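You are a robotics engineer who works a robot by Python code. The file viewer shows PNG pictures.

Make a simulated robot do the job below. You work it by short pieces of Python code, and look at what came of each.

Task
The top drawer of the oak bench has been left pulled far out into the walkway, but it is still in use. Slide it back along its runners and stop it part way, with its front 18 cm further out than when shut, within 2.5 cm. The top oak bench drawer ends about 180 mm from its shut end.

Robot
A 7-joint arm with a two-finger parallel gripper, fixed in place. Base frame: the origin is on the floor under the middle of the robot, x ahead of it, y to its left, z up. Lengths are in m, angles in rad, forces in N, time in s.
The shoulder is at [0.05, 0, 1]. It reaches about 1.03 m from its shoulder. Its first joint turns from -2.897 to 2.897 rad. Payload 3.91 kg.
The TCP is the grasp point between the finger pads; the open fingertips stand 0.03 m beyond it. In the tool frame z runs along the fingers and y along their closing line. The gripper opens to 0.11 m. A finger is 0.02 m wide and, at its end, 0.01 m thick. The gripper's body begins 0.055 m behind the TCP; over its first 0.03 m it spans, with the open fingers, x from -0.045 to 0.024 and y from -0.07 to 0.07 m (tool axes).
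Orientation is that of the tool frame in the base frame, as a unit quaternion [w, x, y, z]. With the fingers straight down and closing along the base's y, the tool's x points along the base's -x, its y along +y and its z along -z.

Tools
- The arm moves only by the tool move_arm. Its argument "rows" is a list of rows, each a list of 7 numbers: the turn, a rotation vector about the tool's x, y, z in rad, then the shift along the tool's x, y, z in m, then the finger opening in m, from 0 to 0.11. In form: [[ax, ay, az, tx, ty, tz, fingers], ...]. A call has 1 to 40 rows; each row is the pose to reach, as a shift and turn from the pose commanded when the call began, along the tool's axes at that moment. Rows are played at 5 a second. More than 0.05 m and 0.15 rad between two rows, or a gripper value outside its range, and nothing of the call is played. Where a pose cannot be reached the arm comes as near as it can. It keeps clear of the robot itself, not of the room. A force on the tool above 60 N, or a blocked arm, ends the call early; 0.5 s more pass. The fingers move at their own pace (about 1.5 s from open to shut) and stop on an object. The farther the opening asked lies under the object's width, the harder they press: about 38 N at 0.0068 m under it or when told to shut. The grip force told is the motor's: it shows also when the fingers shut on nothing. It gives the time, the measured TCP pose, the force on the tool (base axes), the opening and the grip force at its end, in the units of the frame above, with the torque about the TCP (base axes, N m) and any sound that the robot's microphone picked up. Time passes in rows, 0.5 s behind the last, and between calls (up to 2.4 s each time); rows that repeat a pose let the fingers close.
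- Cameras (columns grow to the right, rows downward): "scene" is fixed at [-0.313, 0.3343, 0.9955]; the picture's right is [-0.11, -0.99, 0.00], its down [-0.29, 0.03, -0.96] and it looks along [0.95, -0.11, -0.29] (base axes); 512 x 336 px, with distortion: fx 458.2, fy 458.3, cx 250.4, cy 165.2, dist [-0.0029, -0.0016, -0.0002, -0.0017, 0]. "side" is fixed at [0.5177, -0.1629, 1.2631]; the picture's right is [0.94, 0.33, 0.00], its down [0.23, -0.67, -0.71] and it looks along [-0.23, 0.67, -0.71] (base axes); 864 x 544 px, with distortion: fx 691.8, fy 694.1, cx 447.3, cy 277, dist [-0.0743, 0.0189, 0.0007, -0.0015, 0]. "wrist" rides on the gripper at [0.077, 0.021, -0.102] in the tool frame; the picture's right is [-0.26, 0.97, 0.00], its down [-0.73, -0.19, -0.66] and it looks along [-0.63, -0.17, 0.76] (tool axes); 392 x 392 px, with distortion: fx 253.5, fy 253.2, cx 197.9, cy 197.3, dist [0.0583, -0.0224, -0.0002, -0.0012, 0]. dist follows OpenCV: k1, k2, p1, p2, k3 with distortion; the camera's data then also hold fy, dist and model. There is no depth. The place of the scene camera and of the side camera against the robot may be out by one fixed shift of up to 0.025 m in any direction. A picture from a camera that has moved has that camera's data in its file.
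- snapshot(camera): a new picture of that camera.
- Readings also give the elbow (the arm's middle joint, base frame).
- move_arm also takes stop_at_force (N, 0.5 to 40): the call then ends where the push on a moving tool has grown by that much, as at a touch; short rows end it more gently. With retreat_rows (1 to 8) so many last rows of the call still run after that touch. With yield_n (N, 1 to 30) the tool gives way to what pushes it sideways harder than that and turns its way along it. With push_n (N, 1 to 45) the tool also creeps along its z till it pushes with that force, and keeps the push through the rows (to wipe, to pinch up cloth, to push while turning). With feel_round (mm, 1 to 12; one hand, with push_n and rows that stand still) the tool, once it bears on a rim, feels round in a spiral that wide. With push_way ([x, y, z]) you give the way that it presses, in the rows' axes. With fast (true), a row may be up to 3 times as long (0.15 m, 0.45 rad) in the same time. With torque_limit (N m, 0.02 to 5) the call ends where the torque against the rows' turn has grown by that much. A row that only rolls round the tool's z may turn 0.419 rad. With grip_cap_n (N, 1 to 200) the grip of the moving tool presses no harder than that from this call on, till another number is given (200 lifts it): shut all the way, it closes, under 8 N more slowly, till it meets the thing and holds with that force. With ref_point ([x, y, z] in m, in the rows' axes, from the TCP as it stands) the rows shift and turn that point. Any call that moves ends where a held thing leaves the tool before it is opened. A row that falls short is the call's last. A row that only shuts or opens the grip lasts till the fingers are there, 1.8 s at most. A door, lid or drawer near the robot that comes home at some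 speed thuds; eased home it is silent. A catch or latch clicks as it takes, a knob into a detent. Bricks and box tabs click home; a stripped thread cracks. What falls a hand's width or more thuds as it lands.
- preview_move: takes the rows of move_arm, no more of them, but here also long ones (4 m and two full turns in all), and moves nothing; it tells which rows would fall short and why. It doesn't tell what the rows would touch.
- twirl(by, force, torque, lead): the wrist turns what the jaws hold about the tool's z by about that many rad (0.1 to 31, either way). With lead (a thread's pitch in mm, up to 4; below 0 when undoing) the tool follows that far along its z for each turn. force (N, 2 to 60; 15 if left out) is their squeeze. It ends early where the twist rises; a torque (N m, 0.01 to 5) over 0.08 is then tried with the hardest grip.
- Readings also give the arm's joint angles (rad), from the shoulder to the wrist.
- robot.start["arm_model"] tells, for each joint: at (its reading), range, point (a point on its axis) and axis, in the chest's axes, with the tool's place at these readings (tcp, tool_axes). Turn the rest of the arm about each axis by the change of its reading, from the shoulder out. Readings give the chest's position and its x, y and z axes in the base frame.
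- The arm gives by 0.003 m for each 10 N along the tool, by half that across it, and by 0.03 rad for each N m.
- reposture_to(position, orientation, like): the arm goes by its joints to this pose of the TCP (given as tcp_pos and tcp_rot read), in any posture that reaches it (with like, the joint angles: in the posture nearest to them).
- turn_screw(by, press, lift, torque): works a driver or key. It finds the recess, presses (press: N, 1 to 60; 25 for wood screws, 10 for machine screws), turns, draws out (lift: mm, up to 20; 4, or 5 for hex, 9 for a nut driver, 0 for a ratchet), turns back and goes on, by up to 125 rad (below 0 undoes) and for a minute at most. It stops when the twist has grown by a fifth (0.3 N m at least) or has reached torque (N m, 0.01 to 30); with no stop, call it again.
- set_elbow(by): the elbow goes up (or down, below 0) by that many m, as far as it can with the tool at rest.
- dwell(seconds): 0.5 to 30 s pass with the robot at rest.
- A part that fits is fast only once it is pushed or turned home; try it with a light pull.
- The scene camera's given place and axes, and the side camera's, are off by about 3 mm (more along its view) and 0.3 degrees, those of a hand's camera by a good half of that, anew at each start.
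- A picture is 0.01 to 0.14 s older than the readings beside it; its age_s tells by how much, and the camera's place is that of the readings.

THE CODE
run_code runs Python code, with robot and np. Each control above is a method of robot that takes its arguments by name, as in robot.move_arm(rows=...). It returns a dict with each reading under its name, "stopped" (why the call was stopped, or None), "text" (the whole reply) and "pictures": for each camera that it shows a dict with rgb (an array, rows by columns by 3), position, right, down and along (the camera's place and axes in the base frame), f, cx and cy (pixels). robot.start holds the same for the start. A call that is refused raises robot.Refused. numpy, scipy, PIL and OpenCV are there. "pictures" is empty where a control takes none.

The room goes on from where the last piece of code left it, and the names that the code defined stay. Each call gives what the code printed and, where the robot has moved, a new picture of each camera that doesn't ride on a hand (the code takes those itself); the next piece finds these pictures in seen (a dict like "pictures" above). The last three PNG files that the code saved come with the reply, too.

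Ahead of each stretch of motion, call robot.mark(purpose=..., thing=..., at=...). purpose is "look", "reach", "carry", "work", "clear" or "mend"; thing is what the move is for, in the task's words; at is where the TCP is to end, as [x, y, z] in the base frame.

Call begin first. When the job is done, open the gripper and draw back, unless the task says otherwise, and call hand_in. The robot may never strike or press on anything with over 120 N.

Request:
begin()

```text
The code runs in /workdir/runs/start0.
t: 0.0
tcp_pos: [0.1959, 0.4006, 0.8203]
tcp_rot: [0.0, 0.0, 1.0, 0.0]
wrist_force: [-0.3, -0.1, -0.2]
moment: [-0.01, 0.0, 0.01]
gripper_width: 0.11
gripper_force: 0.0
joint angles: [-1.216, 0.431, 0.005, 2.244, -0.005, 0.466, 1.225]
elbow: [0.1252, 0.1973, 1.3637]
chest position: [-0.0008, -0.0003, 1.0002]
chest axes: [[1.0, 0.0, 0.0], [0.0, 1.0, -0.0001], [0.0, 0.0001, 1.0]]
at 0 s; pictures: scene, side
```

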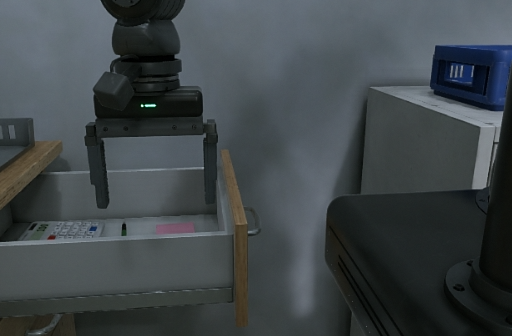

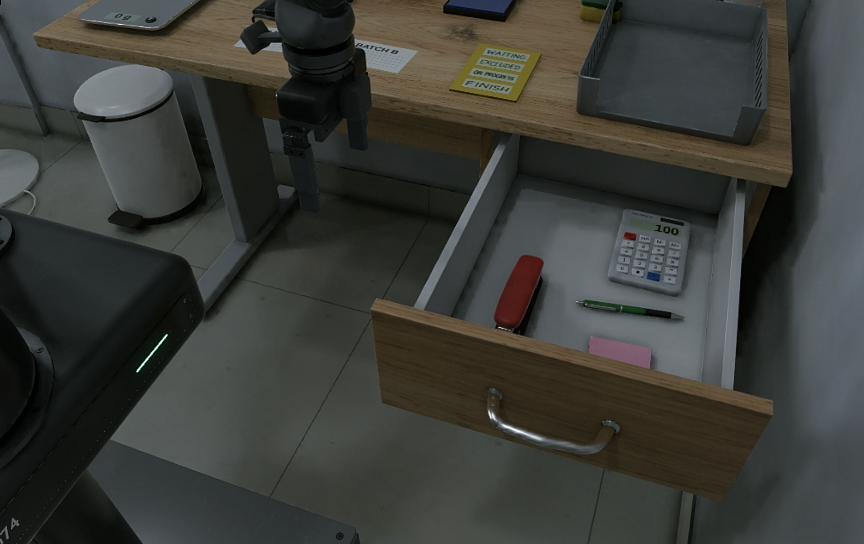

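```python
import cv2, json
from PIL import Image
print(robot.start.keys())
print(robot.start['text'])
print(robot.start['arm_model'])
P0={}
for c in ['scene','side','wrist']:
    r=robot.snapshot(camera=c)
    p=r['pictures'][c]; P0[c]=p
    print(c,{k:v for k,v in p.items() if k!='rgb'})
    im=Image.fromarray(p['rgb']); s={'scene':3,'side':2,'wrist':2}[c]
    im.resize((im.width*s,im.height*s),Image.LANCZOS).save(f'{c}0.png')
```

```text
dict_keys(['stopped', 'text', 't', 'tcp_pos', 'tcp_rot', 'wrist_force', 'moment', 'gripper_width', 'gripper_force', 'joint angles', 'elbow', 'chest position', 'chest axes', 'pictures', 'arm_model'])
t: 0.0
tcp_pos: [0.1959, 0.4006, 0.8203]
tcp_rot: [0.0, 0.0, 1.0, 0.0]
wrist_force: [-0.3, -0.1, -0.2]
moment: [-0.01, 0.0, 0.01]
gripper_width: 0.11
gripper_force: 0.0
joint angles: [-1.216, 0.431, 0.005, 2.244, -0.005, 0.466, 1.225]
elbow: [0.1252, 0.1973, 1.3637]
chest position: [-0.0008, -0.0003, 1.0002]
chest axes: [[1.0, 0.0, 0.0], [0.0, 1.0, -0.0001], [0.0, 0.0001, 1.0]]
{'at': [-1.21649, 0.4304, 0.00471, 2.24537, -0.00454, 0.46565, 1.22487], 'range': [[-2.86234, 2.86234], [-1.46608, 2.05949], [-2.56563, 2.56563], [0.03491, 2.56563], [-2.86234, 2.86234], [-2.00713, 2.00713], [-3.00197, 3.00197]], 'point': [[0.05, -0.0001, -0.1798], [0.05, -0.0001, 0.0002], [0.0682, 0.0492, 0.1148], [0.1231, 0.1981, 0.3654], [0.1547, 0.2854, 0.2689], [0.1962, 0.4004, 0.0259], [0.1962, 0.4004, -0.0441]], 'axis': [[0.0, 0.0001, -1.0], [-0.9379, 0.3469, 0.0], [0.1447, 0.3912, 0.9088], [-0.9394, 0.3429, 0.002], [0.1524, 0.4227, -0.8934], [-0.9408, 0.3391, 0.0], [0.0001, 0.0003, -1.0]], 'slides': [False, False, False, False, False, False, False], 'tcp': [0.1962, 0.4004, -0.1791], 'tool_axes': [[-1.0, 0.0, -0.0001], [0.0, 1.0, 0.0003], [0.0001, 0.0003, -1.0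]]}
scene {'position': array([-0.313 ,  0.3343,  0.9955]), 'right': array([-0.114 , -0.9935,  0.    ]), 'down': array([-0.2886,  0.0331, -0.9569]), 'along': array([ 0.9506, -0.1091, -0.2905]), 'f': 458.2, 'cx': 250.4, 'cy': 165.2, 'fy': 458.3, 'dist': array([-0.0029, -0.0016, -0.0002, -0.0017,  0.    ]), 'model': 'radial', 'age_s': 0.082}
side {'position': array([ 0.5177, -0.1629,  1.2631]), 'right': array([0.9442, 0.3294, 0.    ]), 'down': array([ 0.233 , -0.6677, -0.707 ]), 'along': array([-0.2329,  0.6675, -0.7072]), 'f': 691.8, 'cx': 447.3, 'cy': 277.0, 'fy': 694.1, 'dist': array([-0.0743,  0.0189,  0.0007, -0.0015,  0.    ]), 'model': 'radial', 'age_s': 0.056}
wrist {'position': array([0.1187, 0.4213, 0.9247]), 'right': array([2.574e-01, 9.663e-01, 5.000e-04]), 'down': array([ 0.7296, -0.1948,  0.6555]), 'along': array([ 0.6336, -0.1683, -0.7552]), 'f': 253.5, 'cx': 197.9, 'cy': 197.3, 'fy': 253.2, 'dist': array([ 0.0583, -0.0224, -0.0002, -0.0012,  0.    ]), 'model': 'radial', 'age_s': 0.04}
at 0 s; pictures: scene0.png, side0.png, wrist0.png
```

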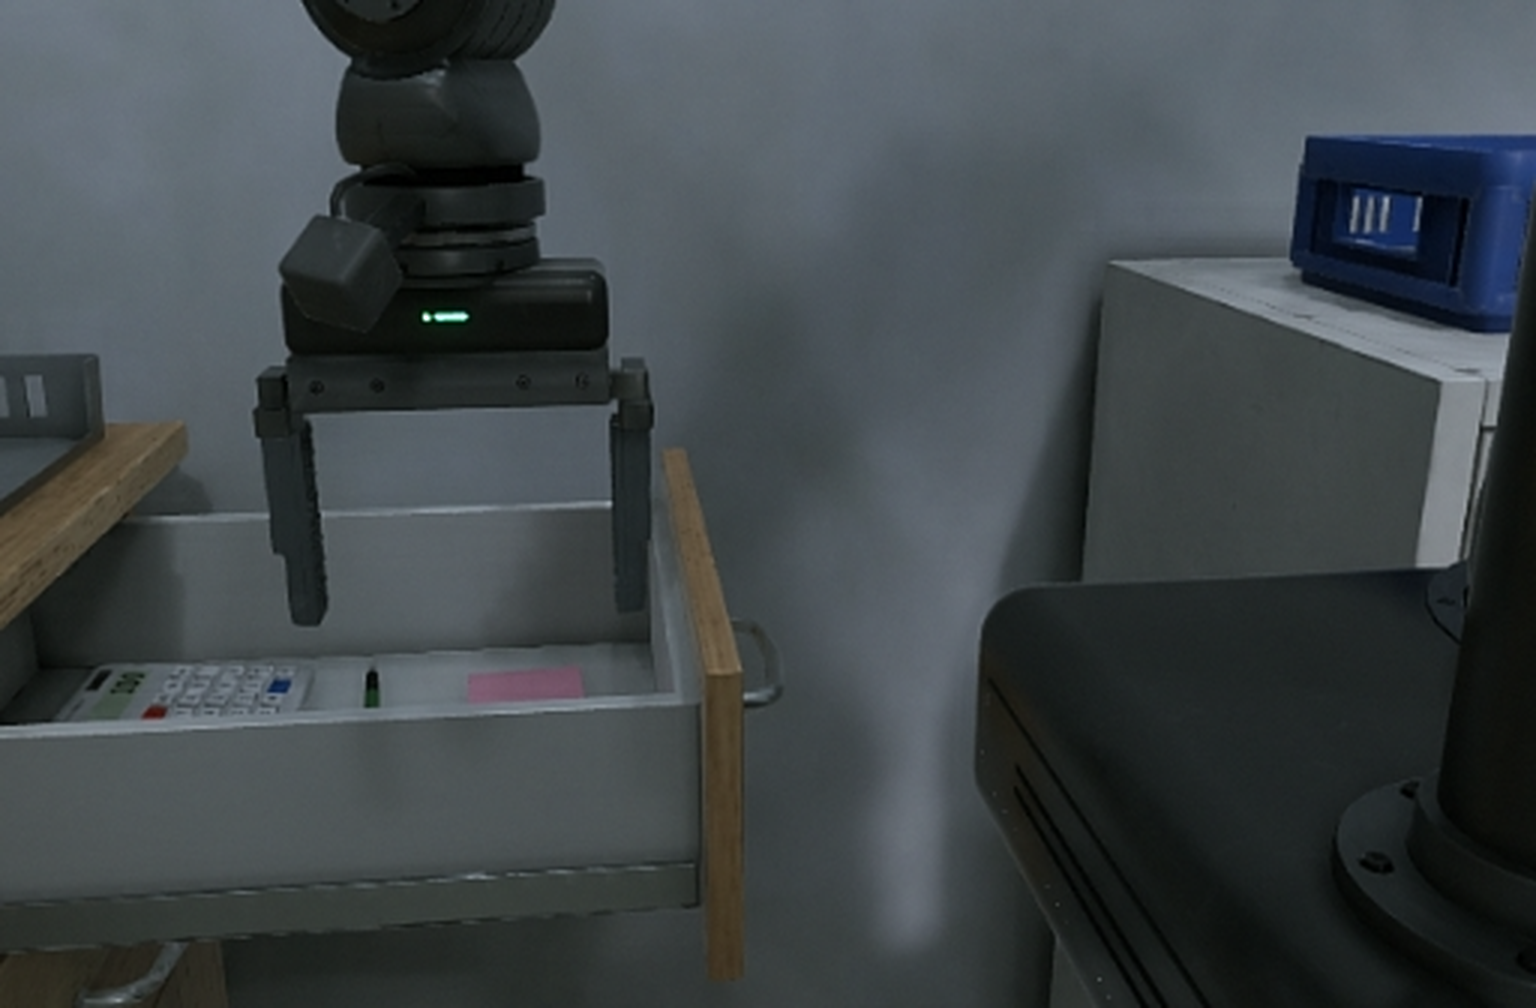

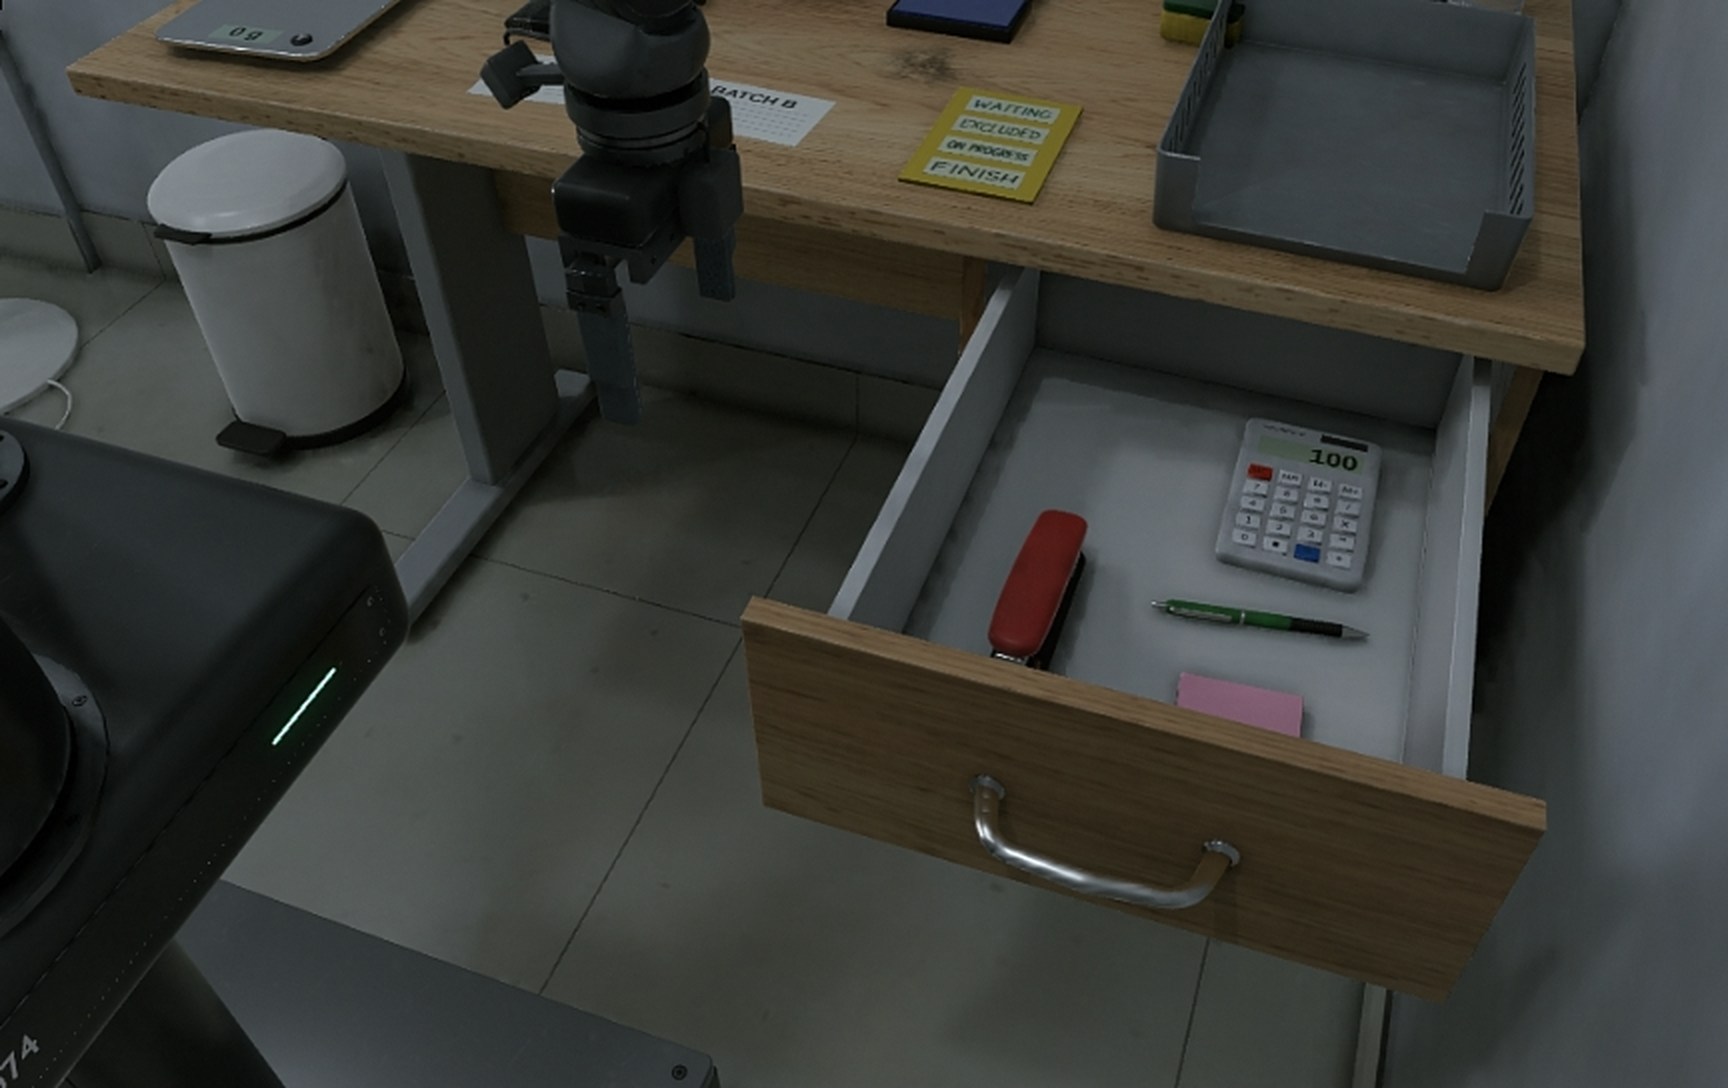

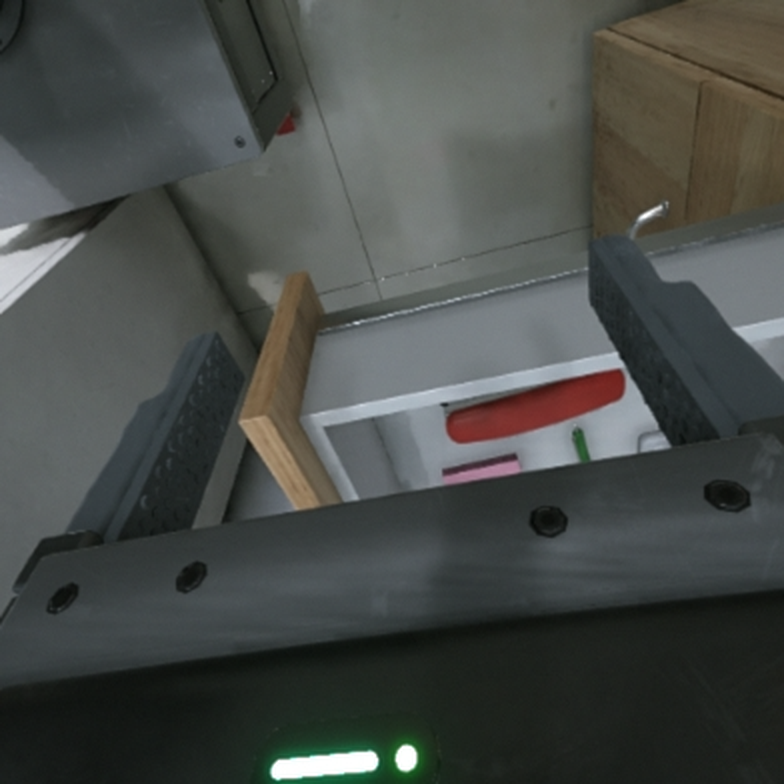

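```python
from PIL import ImageDraw
def crop(p,box,s,name,gain=1.0,step=10):
    rgb=p['rgb'] if isinstance(p,dict) else p
    a=(255*np.clip((rgb/255.)*gain,0,1)**0.85).astype(np.uint8)
    im=Image.fromarray(a).crop(box); im=im.resize((im.width*s,im.height*s),Image.BICUBIC)
    d=ImageDraw.Draw(im)
    for x in range((box[0]//step+1)*step,box[2],step):
        X=(x-box[0]+0.5)*s; d.line([X,0,X,8],fill='yellow'); d.text((X+2,8),str(x),fill='yellow')
    for y in range((box[1]//step+1)*step,box[3],step):
        Y=(y-box[1]+0.5)*s; d.line([0,Y,8,Y],fill='yellow'); d.text((10,Y-4),str(y),fill='yellow')
    im.save(name)
def avg(c,n=6):
    ps=[robot.snapshot(camera=c)['pictures'][c] for _ in range(n)]
    p=dict(ps[0]); p['rgb']=np.mean([q['rgb'] for q in ps],0).astype(np.uint8); return p
A0={c:avg(c) for c in P0}
crop(A0['wrist'],(260,0,392,180),6,'a.png',1.5)
crop(A0['scene'],(0,250,130,336),9,'b.png',2.2)
crop(A0['side'],(440,100,560,220),8,'c.png',2.2)
```

```text
at 0 s; pictures: a.png, b.png, c.png
```

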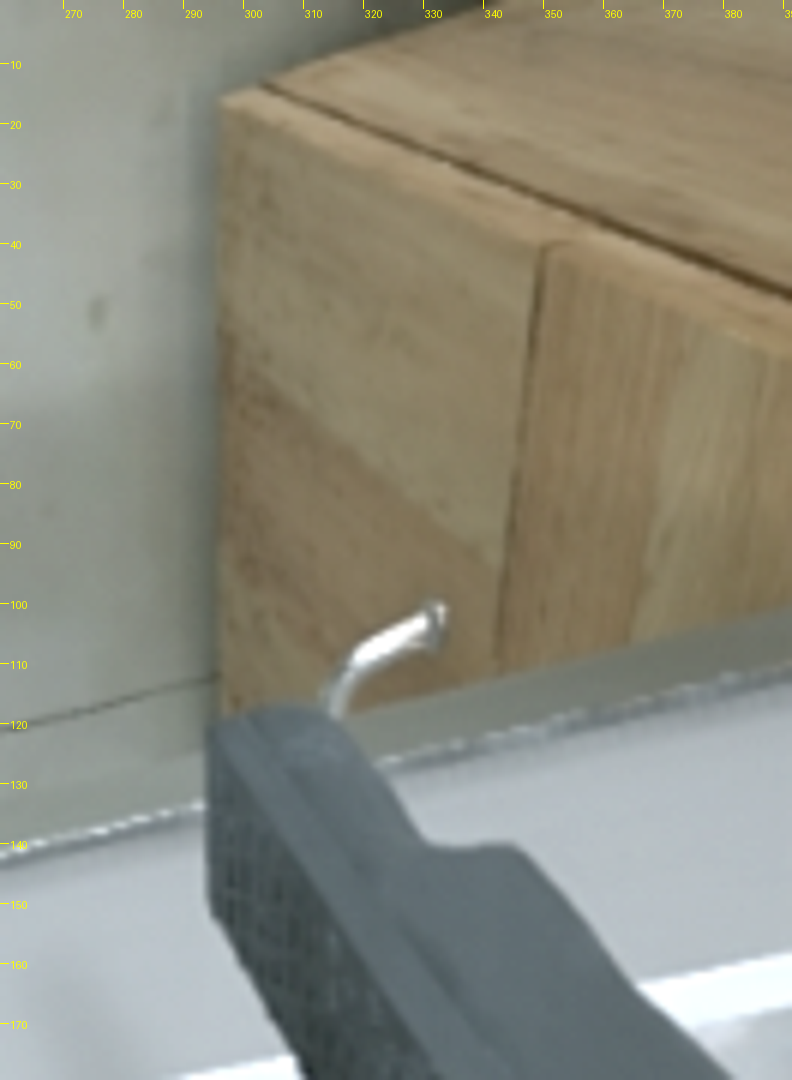

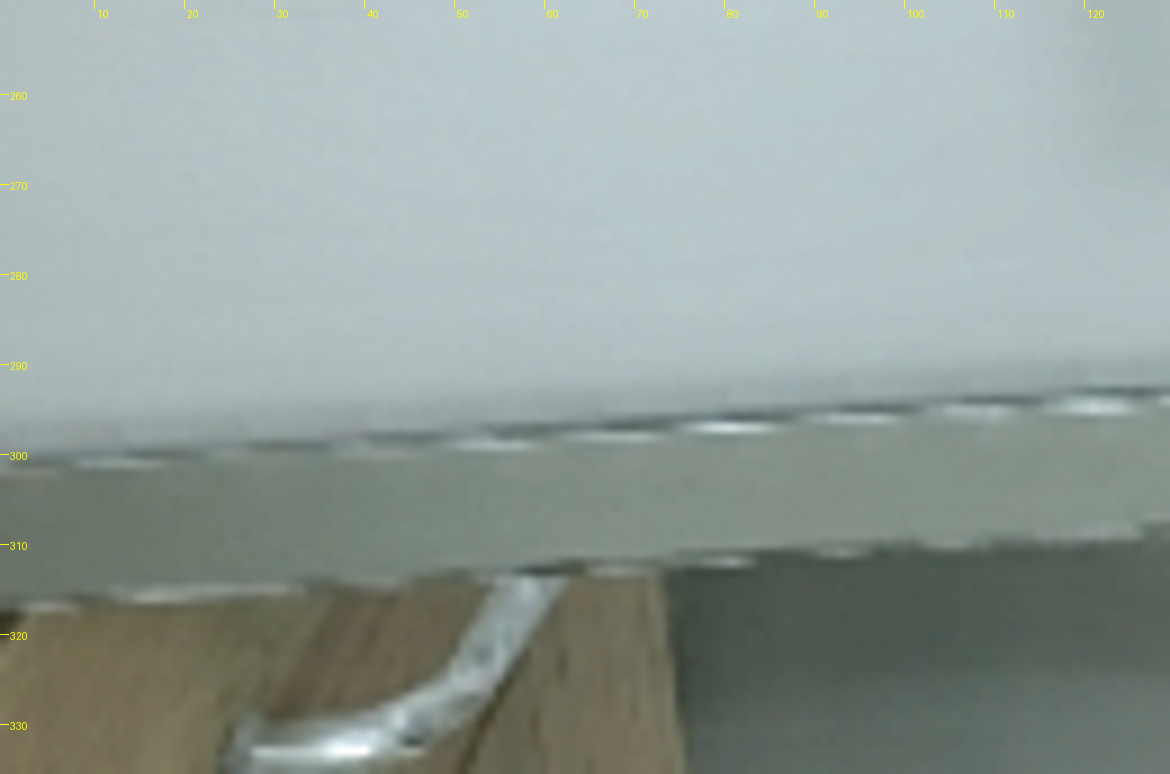

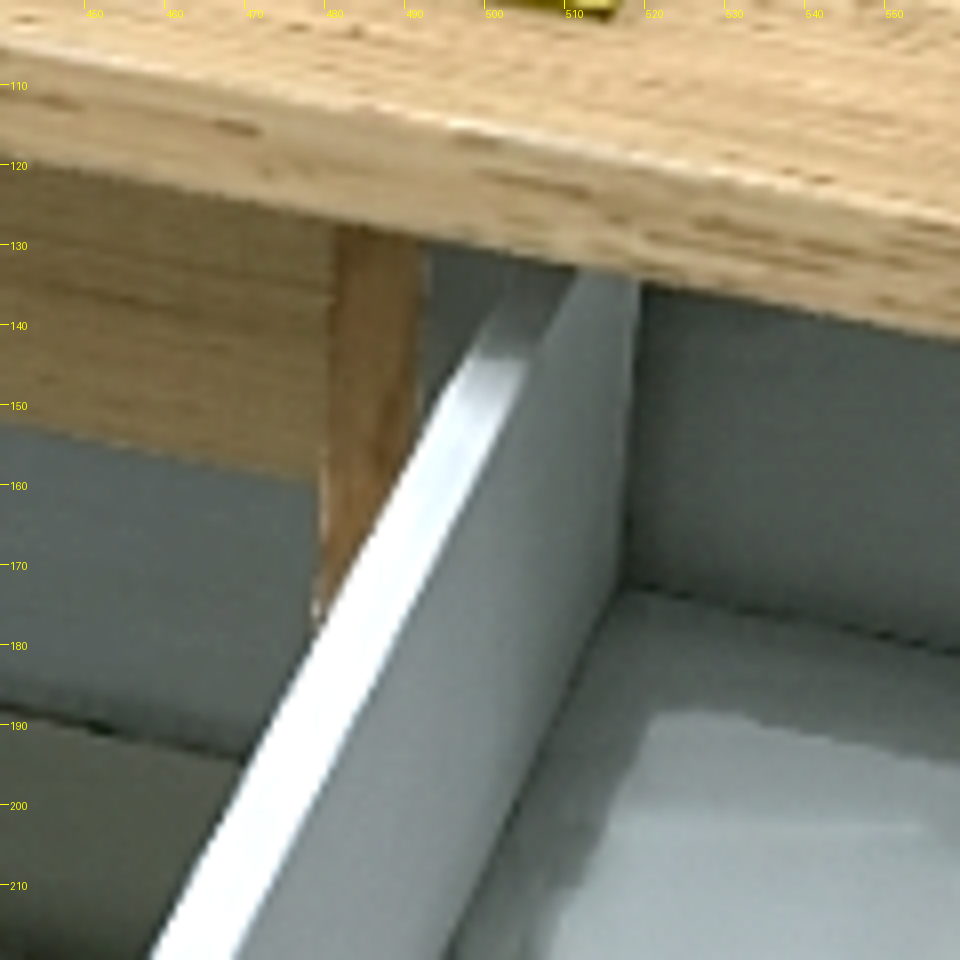

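```python
crop(A0['wrist'],(100,120,200,270),7,'a.png',1.3)
crop(A0['scene'],(190,135,280,336),6,'b.png',1.8)
crop(A0['side'],(355,280,790,510),4,'c.png',2.0,20)
```

```text
at 0 s; pictures: a.png, b.png, c.png
```

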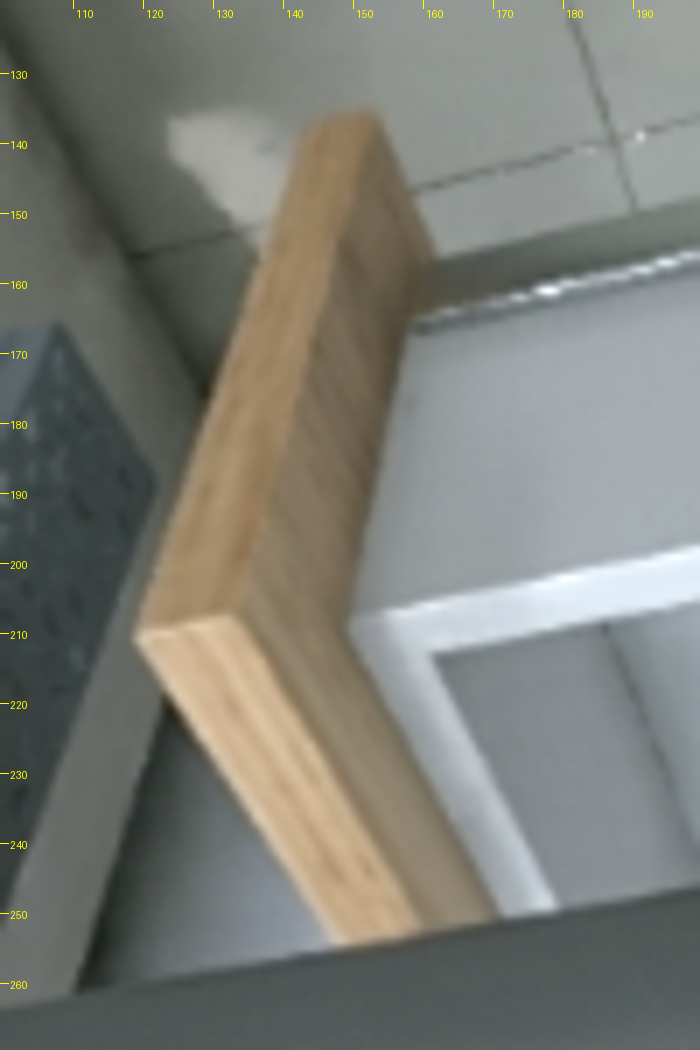

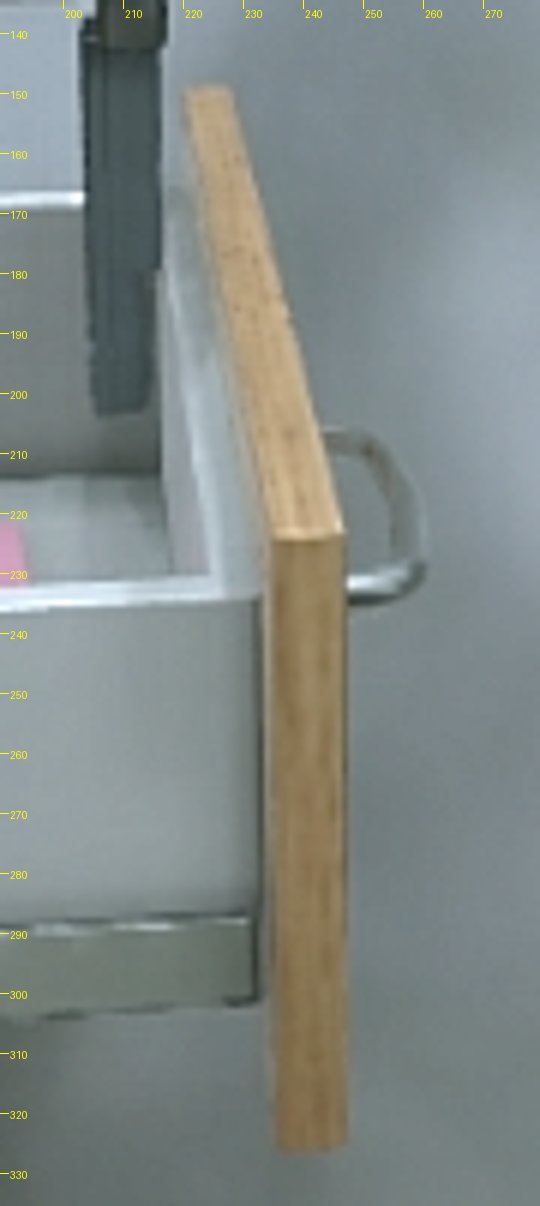

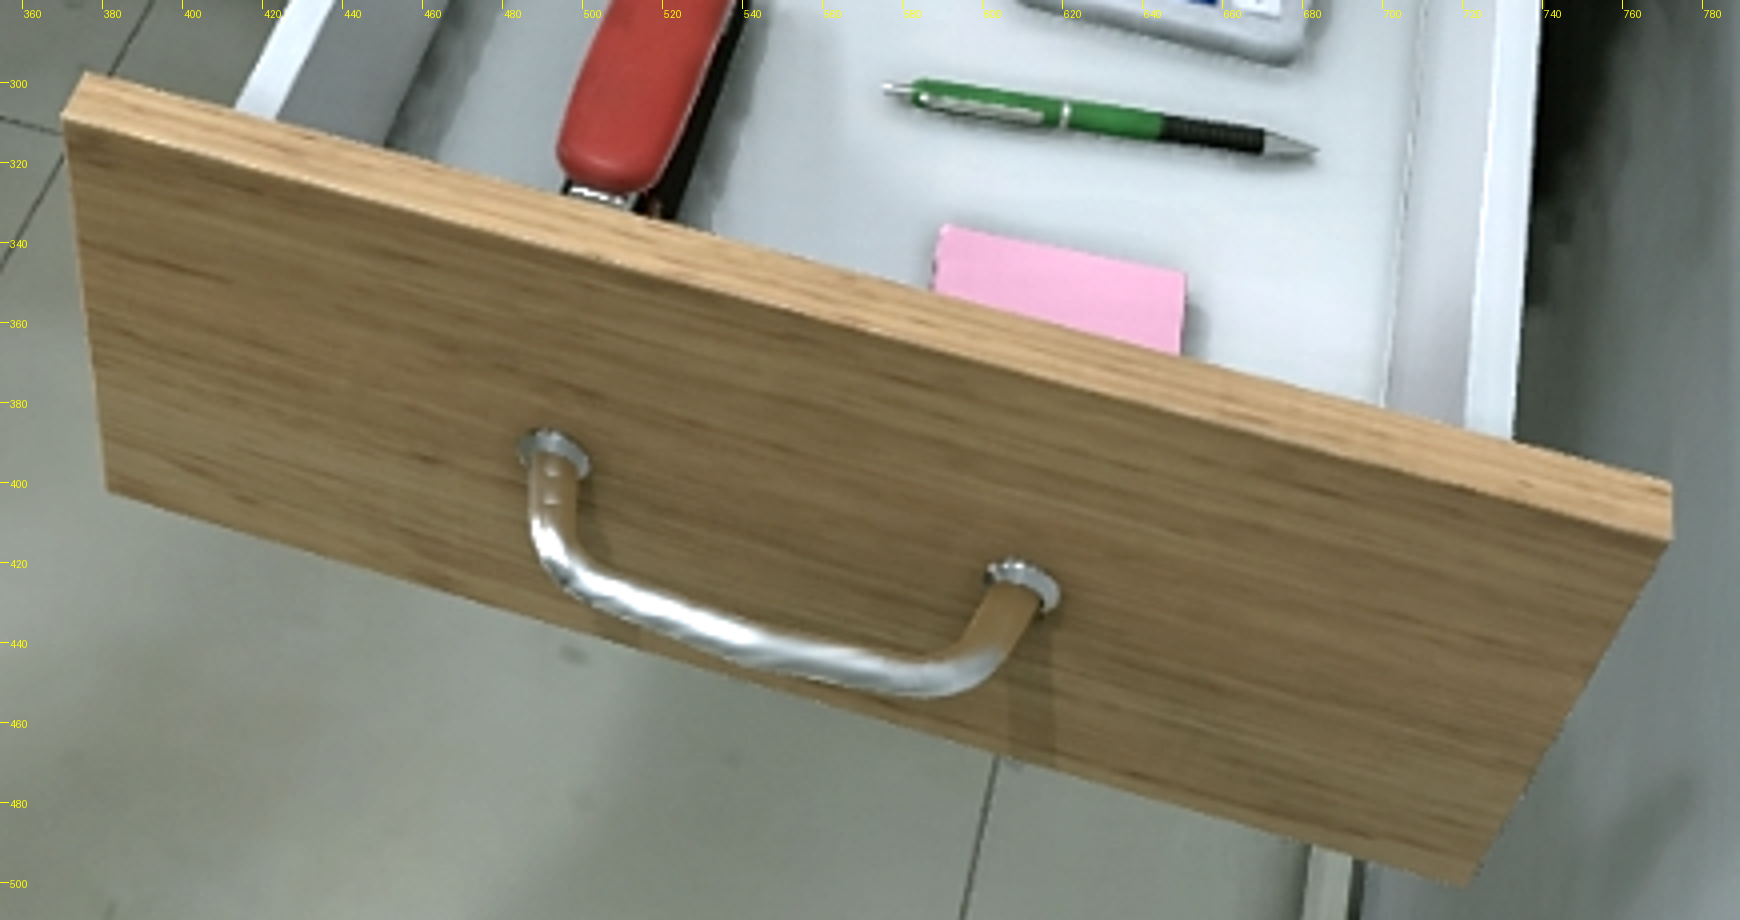

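```python
from scipy.optimize import least_squares
from scipy.spatial.transform import Rotation as Rot
def K(p): return np.array([[p['f'],0,p['cx']],[0,p['fy'],p['cy']],[0,0,1.]])
def Rm(p): return np.array([p['right'],p['down'],p['along']])
def ray(p,uv):
    n=cv2.undistortPoints(np.array([[uv]],float),K(p),np.array(p['dist']))[0,0]
    d=Rm(p).T@np.array([n[0],n[1],1]); return d/np.linalg.norm(d)
def proj(p,X,sh=0):
    Xc=(np.atleast_2d(X)-(p['position']+sh))@Rm(p).T
    return cv2.projectPoints(Xc,np.zeros(3),np.zeros(3),K(p),np.array(p['dist']))[0].reshape(-1,2)
def tri(obs):
    A=np.zeros((3,3));b=np.zeros(3)
    for o,d in obs:
        M=np.eye(3)-np.outer(d,d);A+=M;b+=M@o
    X=np.linalg.solve(A,b)
    return X,[np.linalg.norm(np.cross(X-o,d)) for o,d in obs]
np.set_printoptions(precision=4,suppress=True)
obs={'TFL':{'wrist':(119.2,210.4),'scene':(246.8,223.3),'side':(370.3,308.8)},
'TBL':{'wrist':(133.2,207.4),'scene':(235,223.8),'side':(375.8,297.5)},
'BFL':{'wrist':(143.5,137.1),'scene':(247.3,325.8),'side':(381.3,402)},
'BBL':{'wrist':(152.8,134.6),'scene':(235.7,326.5)},
'TFR':{'scene':(228,149),'side':(772.5,414.8)},
'TBR':{'scene':(220.2,149.3),'side':(772.5,400.8)},
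'BFR':{'side':(721.5,501.5)}}
for k,o in obs.items():
    if 'scene' in o and 'side' in o: print(k,'fixed',tri([(P0[c]['position'],ray(P0[c],o[c])) for c in ['scene','side']]))
    if 'wrist' in o: print(k,'all',tri([(P0[c]['position'],ray(P0[c],o[c])) for c in o]))
def corners(v):
    o=v[:3];th,W,H,T=v[3:7]
    u=np.array([np.cos(th),np.sin(th),0]);n=np.array([-np.sin(th),np.cos(th),0]);z=np.array([0,0,1.])
    return {k:o-(k[0]=='B')*H*z+(k[1]=='B')*T*n+(k[2]=='R')*W*u for k in obs}
def res(v):
    C=corners(v);r=[]
    sh={'wrist':0,'scene':v[7:10],'side':v[10:13]}
    for k,o in obs.items():
        for c,uv in o.items(): r+=list(proj(P0[c],C[k],sh[c])[0]-uv)
    r+=list((v[7:10]-v[10:13])/0.007)+list(v[7:10]/0.02)
    return r
s=least_squares(res,[0.35,0.27,0.7,0,0.4,0.17,0.018]+[0]*6);print(s.x,np.round(s.fun,1))
crop(A0['scene'],(70,100,230,220),8,'a.png',2)
crop(A0['side'],(260,100,400,230),8,'b.png',2.5)
crop(A0['side'],(700,130,820,290),7,'c.png',2.5)
```

```text
TFL fixed (array([0.2809, 0.2712, 0.7282]), [np.float64(1.121631624097849e-05), np.float64(1.1216316240985268e-05)])
TFL all (array([0.2829, 0.2775, 0.7236]), [np.float64(0.01005502394426511), np.float64(0.00737291817582342), np.float64(0.004771388007952247)])
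TBL fixed (array([0.2801, 0.2879, 0.7285]), [np.float64(0.0001772689668985756), np.float64(0.00017726896689876376)])
TBL all (array([0.282 , 0.2945, 0.7241]), [np.float64(0.010211325410831463), np.float64(0.007410094405514453), np.float64(0.0049273868832618506)])
BFL fixed (array([0.2805, 0.2713, 0.5589]), [np.float64(0.0005780855468960946), np.float64(0.0005780855468961705)])
BFL all (array([0.2825, 0.2775, 0.5539]), [np.float64(0.0099503081265012), np.float64(0.007454901760476131), np.float64(0.004362500724320051)])
BBL all (array([0.2891, 0.2943, 0.5485]), [np.float64(0.0073162765128659685), np.float64(0.007316276512865885)])
TFR fixed (array([0.6855, 0.2703, 0.7301]), [np.float64(0.00028424569834558755), np.float64(0.00028424569834556527)])
TBR fixed (array([0.6856, 0.2876, 0.7296]), [np.float64(0.000705216891404358), np.float64(0.0007052168914041823)])
[ 0.2849  0.2871  0.7217 -0.0001  0.407   0.1691  0.0167  0.0066  0.0156
 -0.0078  0.0052  0.0141 -0.0046] [-0.3 -0.1  0.  -0.1 -0.3 -0.2 -0.2  0.   0.  -0.   0.5  0.1  0.   0.
 -0.3 -0.1 -0.3 -0.   0.5  0.1  0.3 -0.  -0.4  0.4  0.1  0.2  0.   0.3
  0.4  0.  -0.6 -0.1  0.2  0.2 -0.5  0.3  0.8 -0.4]
at 0 s; pictures: a.png, b.png, c.png
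```

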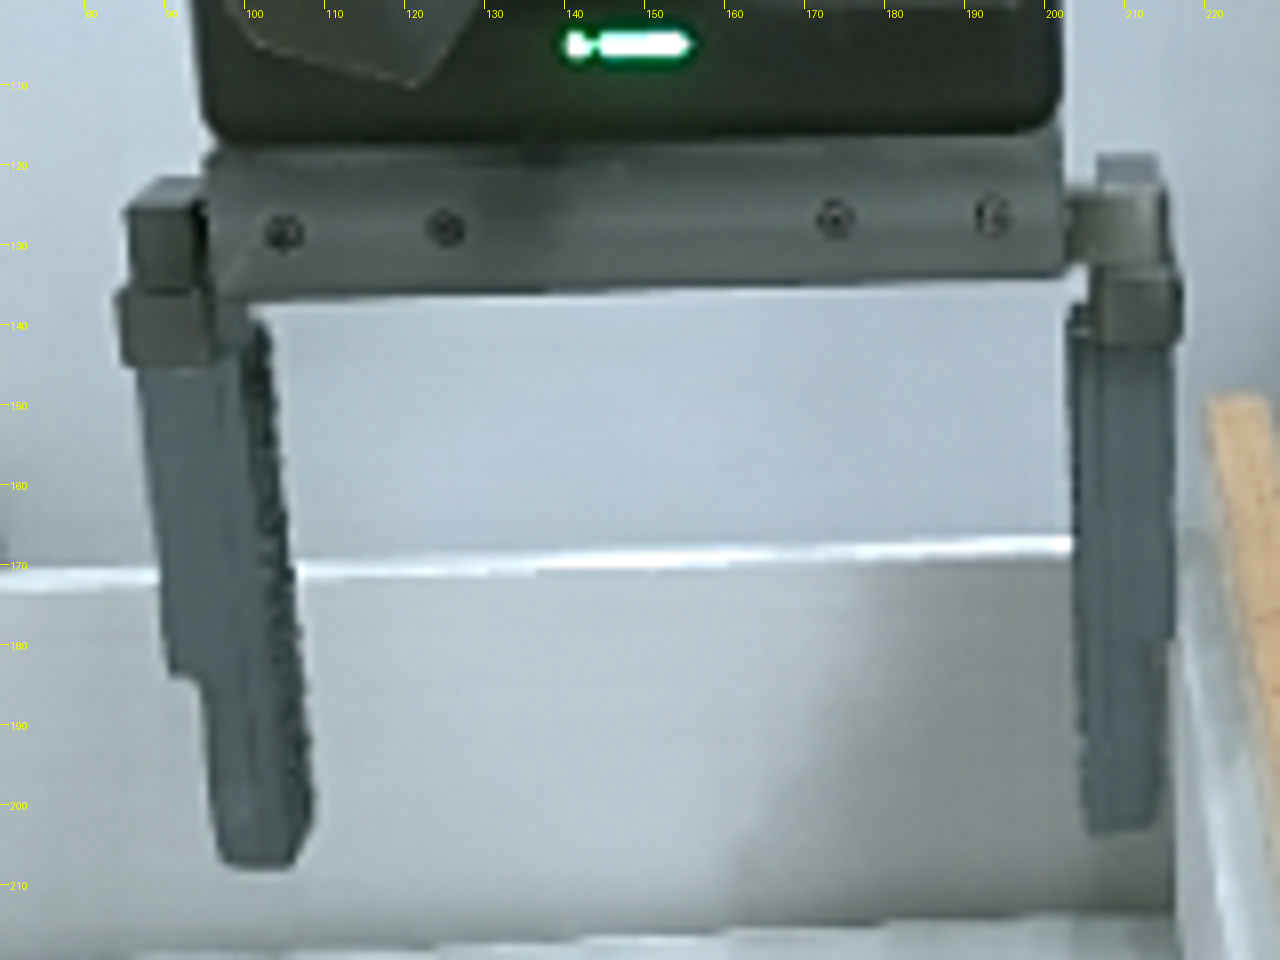

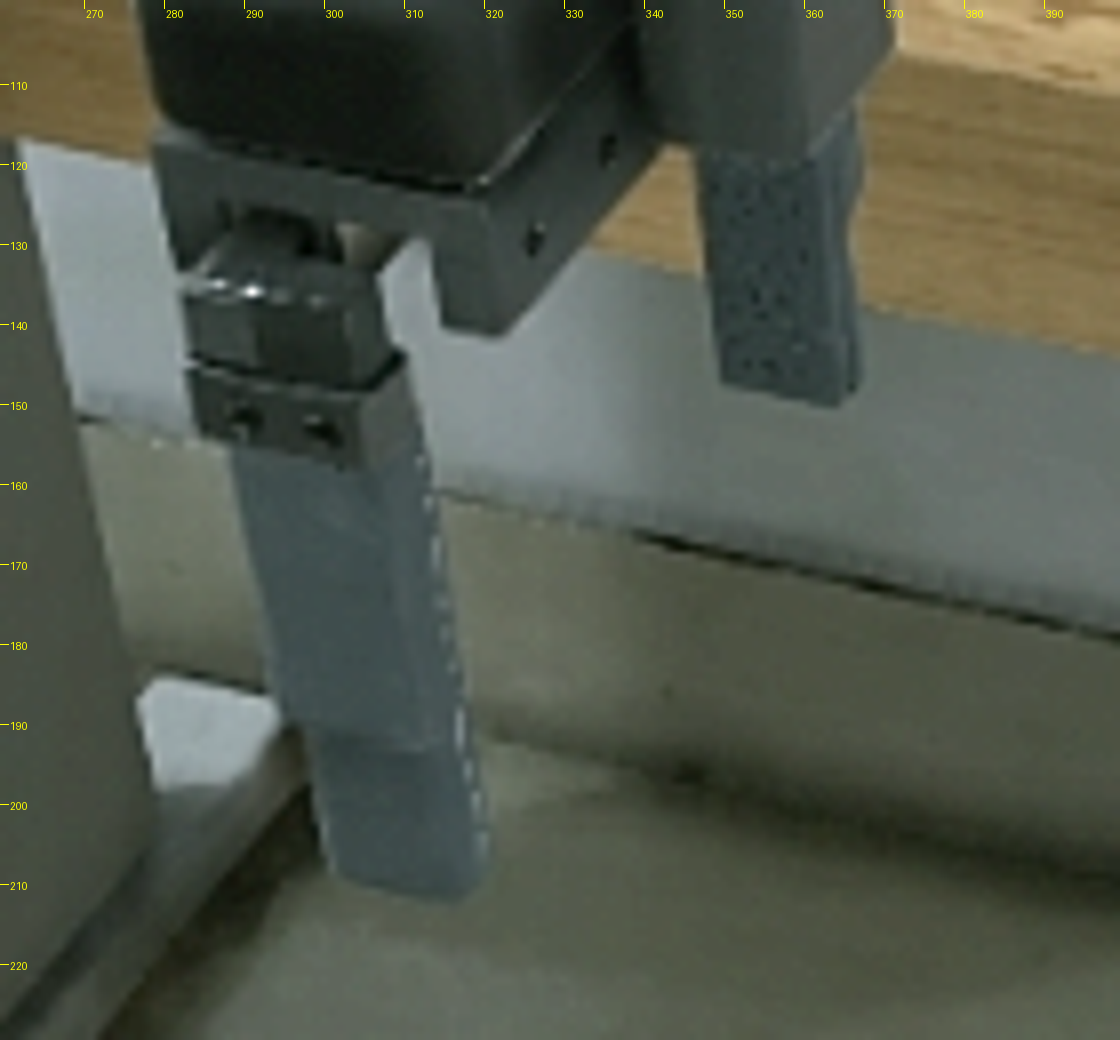

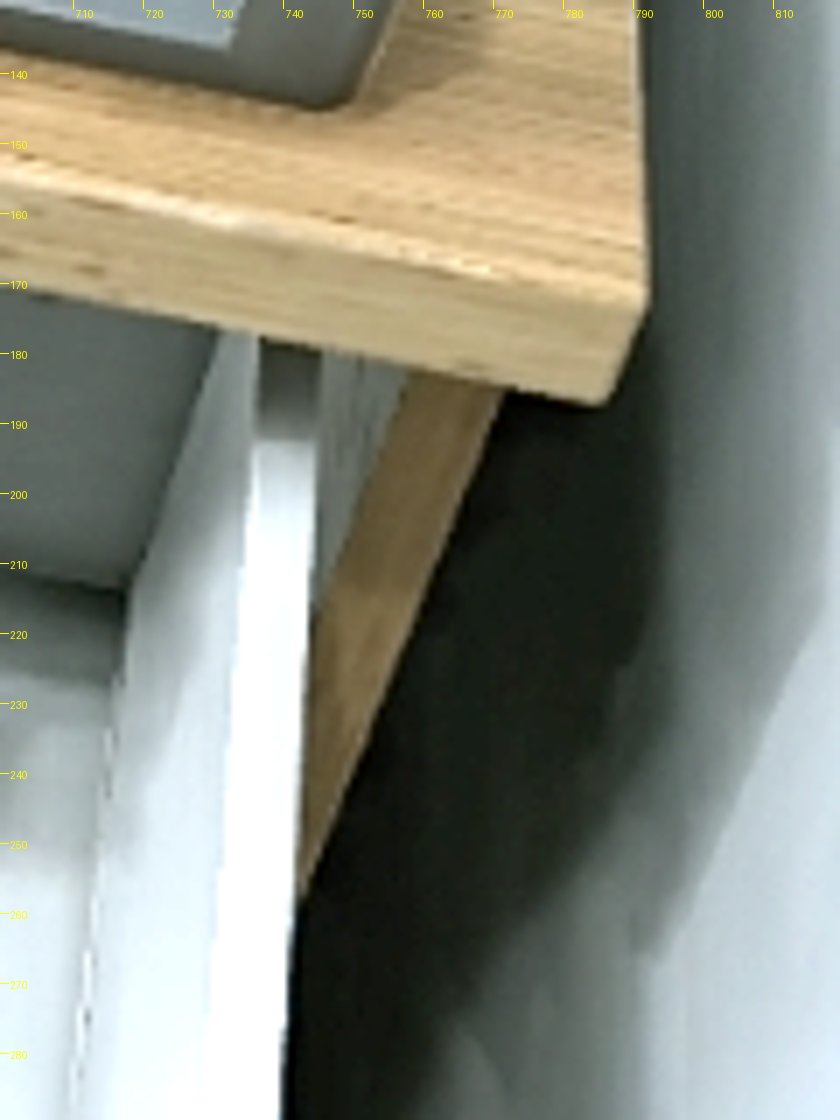

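```python
V=s.x; SH={'wrist':np.zeros(3),'scene':V[7:10],'side':V[10:13]}
def hit(c,uv,ax,val,p=None):
    p=p or P0[c];o=p['position']+SH[c];d=ray(p,uv);return o+d*(val-o[ax])/d[ax]
xl=V[0];xr=V[0]+V[4]
print('lower fronts, left front edge (wrist)')
for uv in [(296.3,16.2),(349.5,40.5),(390,59.5)]: print(hit('wrist',uv,0,xl))
print('gap'); 
for uv in [(303,13.5),(355,34.5),(391,49)]: print(hit('wrist',uv,0,xl))
print('right edge (scene)')
for uv in [(73.3,314),(75.7,335)]: print(hit('scene',uv,0,xr))
print('carcass right (side)')
for uv in [(771.5,185),(743,257)]: print(hit('side',uv,0,xr+0.002))
print('carcass left (side)')
for uv in [(481,128),(479,175)]: print(hit('side',uv,0,xl-0.002))
def T2(a,b): return tri([(P0['scene']['position']+SH['scene'],ray(P0['scene'],a)),(P0['side']['position']+SH['side'],ray(P0['side'],b))])
print('bench corner',T2((61.5,140.5),(792,172.5)))
print('handle feet',hit('side',(493,394),1,V[1]),hit('side',(610,426.5),1,V[1]))
hz=hit('side',(493,394),1,V[1])[2]
print('bar',[hit('side',uv,2,hz) for uv in [(510,430),(540,440),(575,447)]])
print('bar scene',hit('scene',(257.3,222),2,hz))
for c in ['scene','side']:
    print(c,proj(P0[c],np.array([[0.1959,0.4006+0.055,0.7903],[0.1959,0.4006-0.055,0.7903],[0.1959,0.4006-0.065,0.7903]]),SH[c]))
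print('robot deck corner',T2((333,199),(183,259)))
print('wall?',hit('side',(692,520),2,0))
print('cabinet',hit('scene',(370,87),0,0.8),hit('wrist',(82,92),2,0),hit('wrist',(118,156),2,0))
```

```text
lower fronts, left front edge (wrist)
[0.2849 0.6695 0.0224]
[0.2849 0.6682 0.37  ]
[0.2849 0.6662 0.5071]
gap
[0.2849 0.6899 0.0153]
[0.2849 0.6883 0.3444]
[0.2849 0.6874 0.468 ]
right edge (scene)
[0.6919 0.6658 0.3215]
[0.6919 0.6666 0.2617]
carcass right (side)
[0.6939 0.6886 0.699 ]
[0.6939 0.6855 0.5687]
carcass left (side)
[0.2829 0.6898 0.6963]
[0.2829 0.6888 0.6118]
bench corner (array([0.7031, 0.6473, 0.7501]), [np.float64(0.0006675289202266612), np.float64(0.0006675289202265906)])
handle feet [0.4239 0.2871 0.6335] [0.5531 0.2871 0.634 ]
bar [array([0.4539, 0.249 , 0.6335]), array([0.4868, 0.2475, 0.6335]), array([0.5231, 0.2511, 0.6335])]
bar scene [0.484  0.246  0.6335]
scene [[108.1366 206.7236]
 [205.0177 202.6647]
 [213.6032 202.304 ]]
side [[353.996  150.1675]
 [310.7757 206.3875]
 [306.4243 212.0678]]
robot deck corner (array([0.1329, 0.2119, 0.8132]), [np.float64(0.00021678340741298187), np.float64(0.00021678340741290998)])
wall? [0.7732 0.5706 0.    ]
cabinet [ 0.8    -0.0773  0.8428] [ 0.3183 -0.0504  0.    ] [ 0.5857 -0.0498  0.    ]
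at 0 s; pictures: none, as the robot has not moved
```

```python
def q2R(q): return Rot.from_quat([q[1],q[2],q[3],q[0]])
cp=np.array(robot.start['tcp_pos']); cR=q2R(robot.start['tcp_rot'])
a=np.radians(47)
zt=np.array([0,np.sin(a),-np.cos(a)]); xt=np.array([-1.,0,0]); yt=np.cross(zt,xt)
Rg=Rot.from_matrix(np.c_[xt,yt,zt])
bar=np.array([0.4885,0.247,0.634])
grasp=bar-0.014*zt; pre=grasp-0.045*zt
def mkrows(poses):
    return [list((cR.inv()*R).as_rotvec())+list(cR.inv().apply(p-cp))+[float(w)] for p,R,w in poses]
def sm(t): return t*t*(3-2*t)
B=[cp,np.array([0.33,0.27,0.83]),pre-0.05*zt+np.array([0,0.012,0.06]),pre]
N=18;poses=[]
dr=(cR.inv()*Rg).as_rotvec()
for i in range(1,N+1):
    t=sm(i/N); p=(1-t)**3*B[0]+3*(1-t)**2*t*B[1]+3*(1-t)*t*t*B[2]+t**3*B[3]
    poses.append((p,cR*Rot.from_rotvec(dr*t),0.11+(0.038-0.11)*min(1,i/12)))
def handpts(p,R,w):
    L=[[x,sy*(w/2+d),z] for x in(-.01,.01) for sy in(-1,1) for d,z in[(0,.03),(.01,.03),(.015,0),(.018,-.05)]]
    L+=[[x,y,z] for x in(-.045,.024) for y in np.linspace(-.07,.07,8) for z in(-.055,-.085,-.12)]
    L+=[[0.1,0.021,-0.08]]
    return p+R.apply(L)
def dbox(P,lo,hi): return np.linalg.norm(np.maximum(0,np.maximum(np.array(lo)-P,P-np.array(hi))),axis=1).min()
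pp=cp
for p,R,w in poses:
    print(p,round(np.linalg.norm(p-pp),3),round(dbox(handpts(p,R,w),[.285,.287,.55],[.692,.67,.722]),3),'wrist',p-0.205*R.apply([0,0,1]));pp=p
print('at grasp',dbox(handpts(grasp,Rg,.038),[.285,.287,.55],[.692,.67,.722]))
rows=mkrows(poses)
r=robot.preview_move(rows=rows+mkrows([(grasp,Rg,.038)]+[(grasp+[0,y,0],Rg,0) for y in(.05,.1,.15,.201)]));print(r['text'])
print('cabinet',hit('scene',(370,87),1,-0.05),hit('scene',(479,126),1,-0.05),'crate',hit('scene',(433,92),2,0.853),hit('scene',(490,110),2,0.853))
```

```text
[0.1995 0.3971 0.8205] 0.005 0.102 wrist [0.1995 0.3956 1.0255]
[0.2098 0.3873 0.821 ] 0.014 0.094 wrist [0.2098 0.3815 1.026 ]
[0.226  0.3723 0.8213] 0.022 0.082 wrist [0.226  0.3598 1.0259]
[0.2475 0.3532 0.8206] 0.029 0.069 wrist [0.2475 0.332  1.0245]
[0.2732 0.3315 0.8184] 0.034 0.059 wrist [0.2732 0.2999 1.021 ]
[0.3019 0.3084 0.8141] 0.037 0.056 wrist [0.3019 0.2651 1.0145]
[0.3324 0.2853 0.8074] 0.039 0.054 wrist [0.3324 0.2295 1.0046]
[0.3631 0.2635 0.798 ] 0.039 0.057 wrist [0.3631 0.1947 0.9912]
[0.3925 0.244  0.7862] 0.037 0.048 wrist [0.3925 0.1623 0.9742]
[0.4191 0.2278 0.7722] 0.034 0.042 wrist [0.4191 0.1334 0.9542]
[0.4417 0.2153 0.7566] 0.03 0.039 wrist [0.4417 0.1091 0.932 ]
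[0.4597 0.2067 0.7402] 0.026 0.041 wrist [0.4597 0.0896 0.9085]
[0.4728 0.2017 0.7238] 0.022 0.044 wrist [0.4728 0.0752 0.885 ]
[0.4813 0.1999 0.7082] 0.018 0.046 wrist [0.4813 0.0652 0.8628]
[0.486  0.2003 0.6946] 0.014 0.045 wrist [0.486  0.0591 0.8433]
[0.4879 0.2017 0.6838] 0.011 0.044 wrist [0.4879 0.0558 0.8278]
[0.4885 0.2032 0.6767] 0.007 0.042 wrist [0.4885 0.0543 0.8176]
[0.4885 0.2039 0.6742] 0.003 0.041 wrist [0.4885 0.0539 0.814 ]
at grasp 0.008520388332280804
every row is in reach
cabinet [ 0.7294 -0.05    0.852 ] [ 0.2963 -0.05    0.8508] crate [ 0.6259 -0.1513  0.853 ] [ 0.4059 -0.1384  0.853 ]
at 0 s; pictures: scene, side
```

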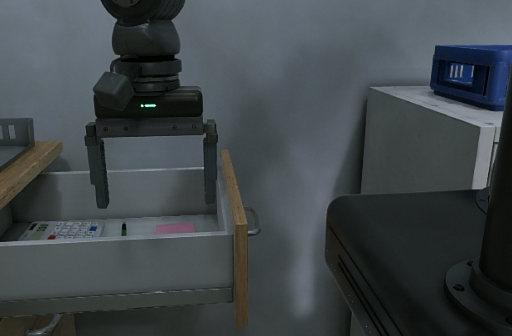

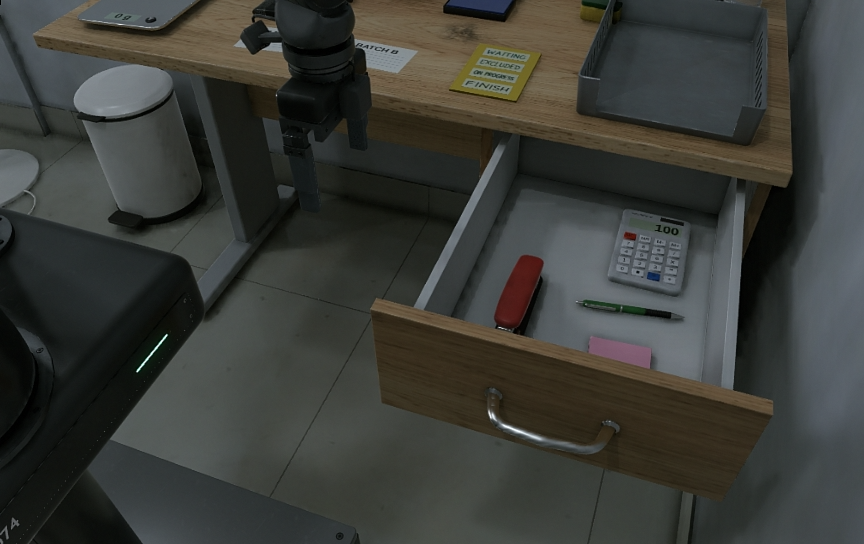

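```python
def go(poses,**kw):
    global cp,cR
    r=robot.move_arm(rows=mkrows(poses),**kw); print(r['text'])
    if r['stopped']: cp=np.array(r['tcp_pos']);cR=q2R(r['tcp_rot'])
    else: cp=np.array(poses[-1][0]);cR=poses[-1][1]
    return r
robot.mark(purpose='reach',thing='handle of the top oak bench drawer',at=list(map(float,pre)))
r=go(poses)
W1=avg('wrist',4)
def over(p,pts,name,s=3,sh=0,gain=1.4):
    im=Image.fromarray(np.clip(p['rgb']*gain,0,255).astype(np.uint8));im=im.resize((im.width*s,im.height*s),Image.BICUBIC);d=ImageDraw.Draw(im)
    for u,v in proj(p,np.array(pts,float),sh):
        X,Y=(u+.5)*s,(v+.5)*s;d.ellipse([X-4,Y-4,X+4,Y+4],outline='red')
    im.save(name)
over(W1,[bar,[0.4239,0.2871,0.6335],[0.5531,0.2871,0.634]]+[corners(V)[k] for k in('TFR','BFR')],'a.png')
```

```text
t: 4.0
tcp_pos: [0.4884, 0.2035, 0.6739]
tcp_rot: [-0.001, 0.001, 0.917, 0.399]
wrist_force: [0.0, 0.0, 0.5]
moment: [0.0, 0.01, -0.03]
gripper_width: 0.0381
gripper_force: 0.0
joint angles: [0.623, 1.265, 0.827, 2.094, 0.129, 0.134, -0.34]
elbow: [0.3986, -0.2136, 1.0996]
joints allow a turn about the tool's z of: [4.363, -4.014]
the forearm leant on something, up to 21 N
chest position: [-0.0007, -0.0004, 1.0002]
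chest axes: [[1.0, 0.0001, -0.0001], [-0.0001, 1.0, 0.0], [0.0001, 0.0, 1.0]]
at 4 s; pictures: scene, side, a.png
```

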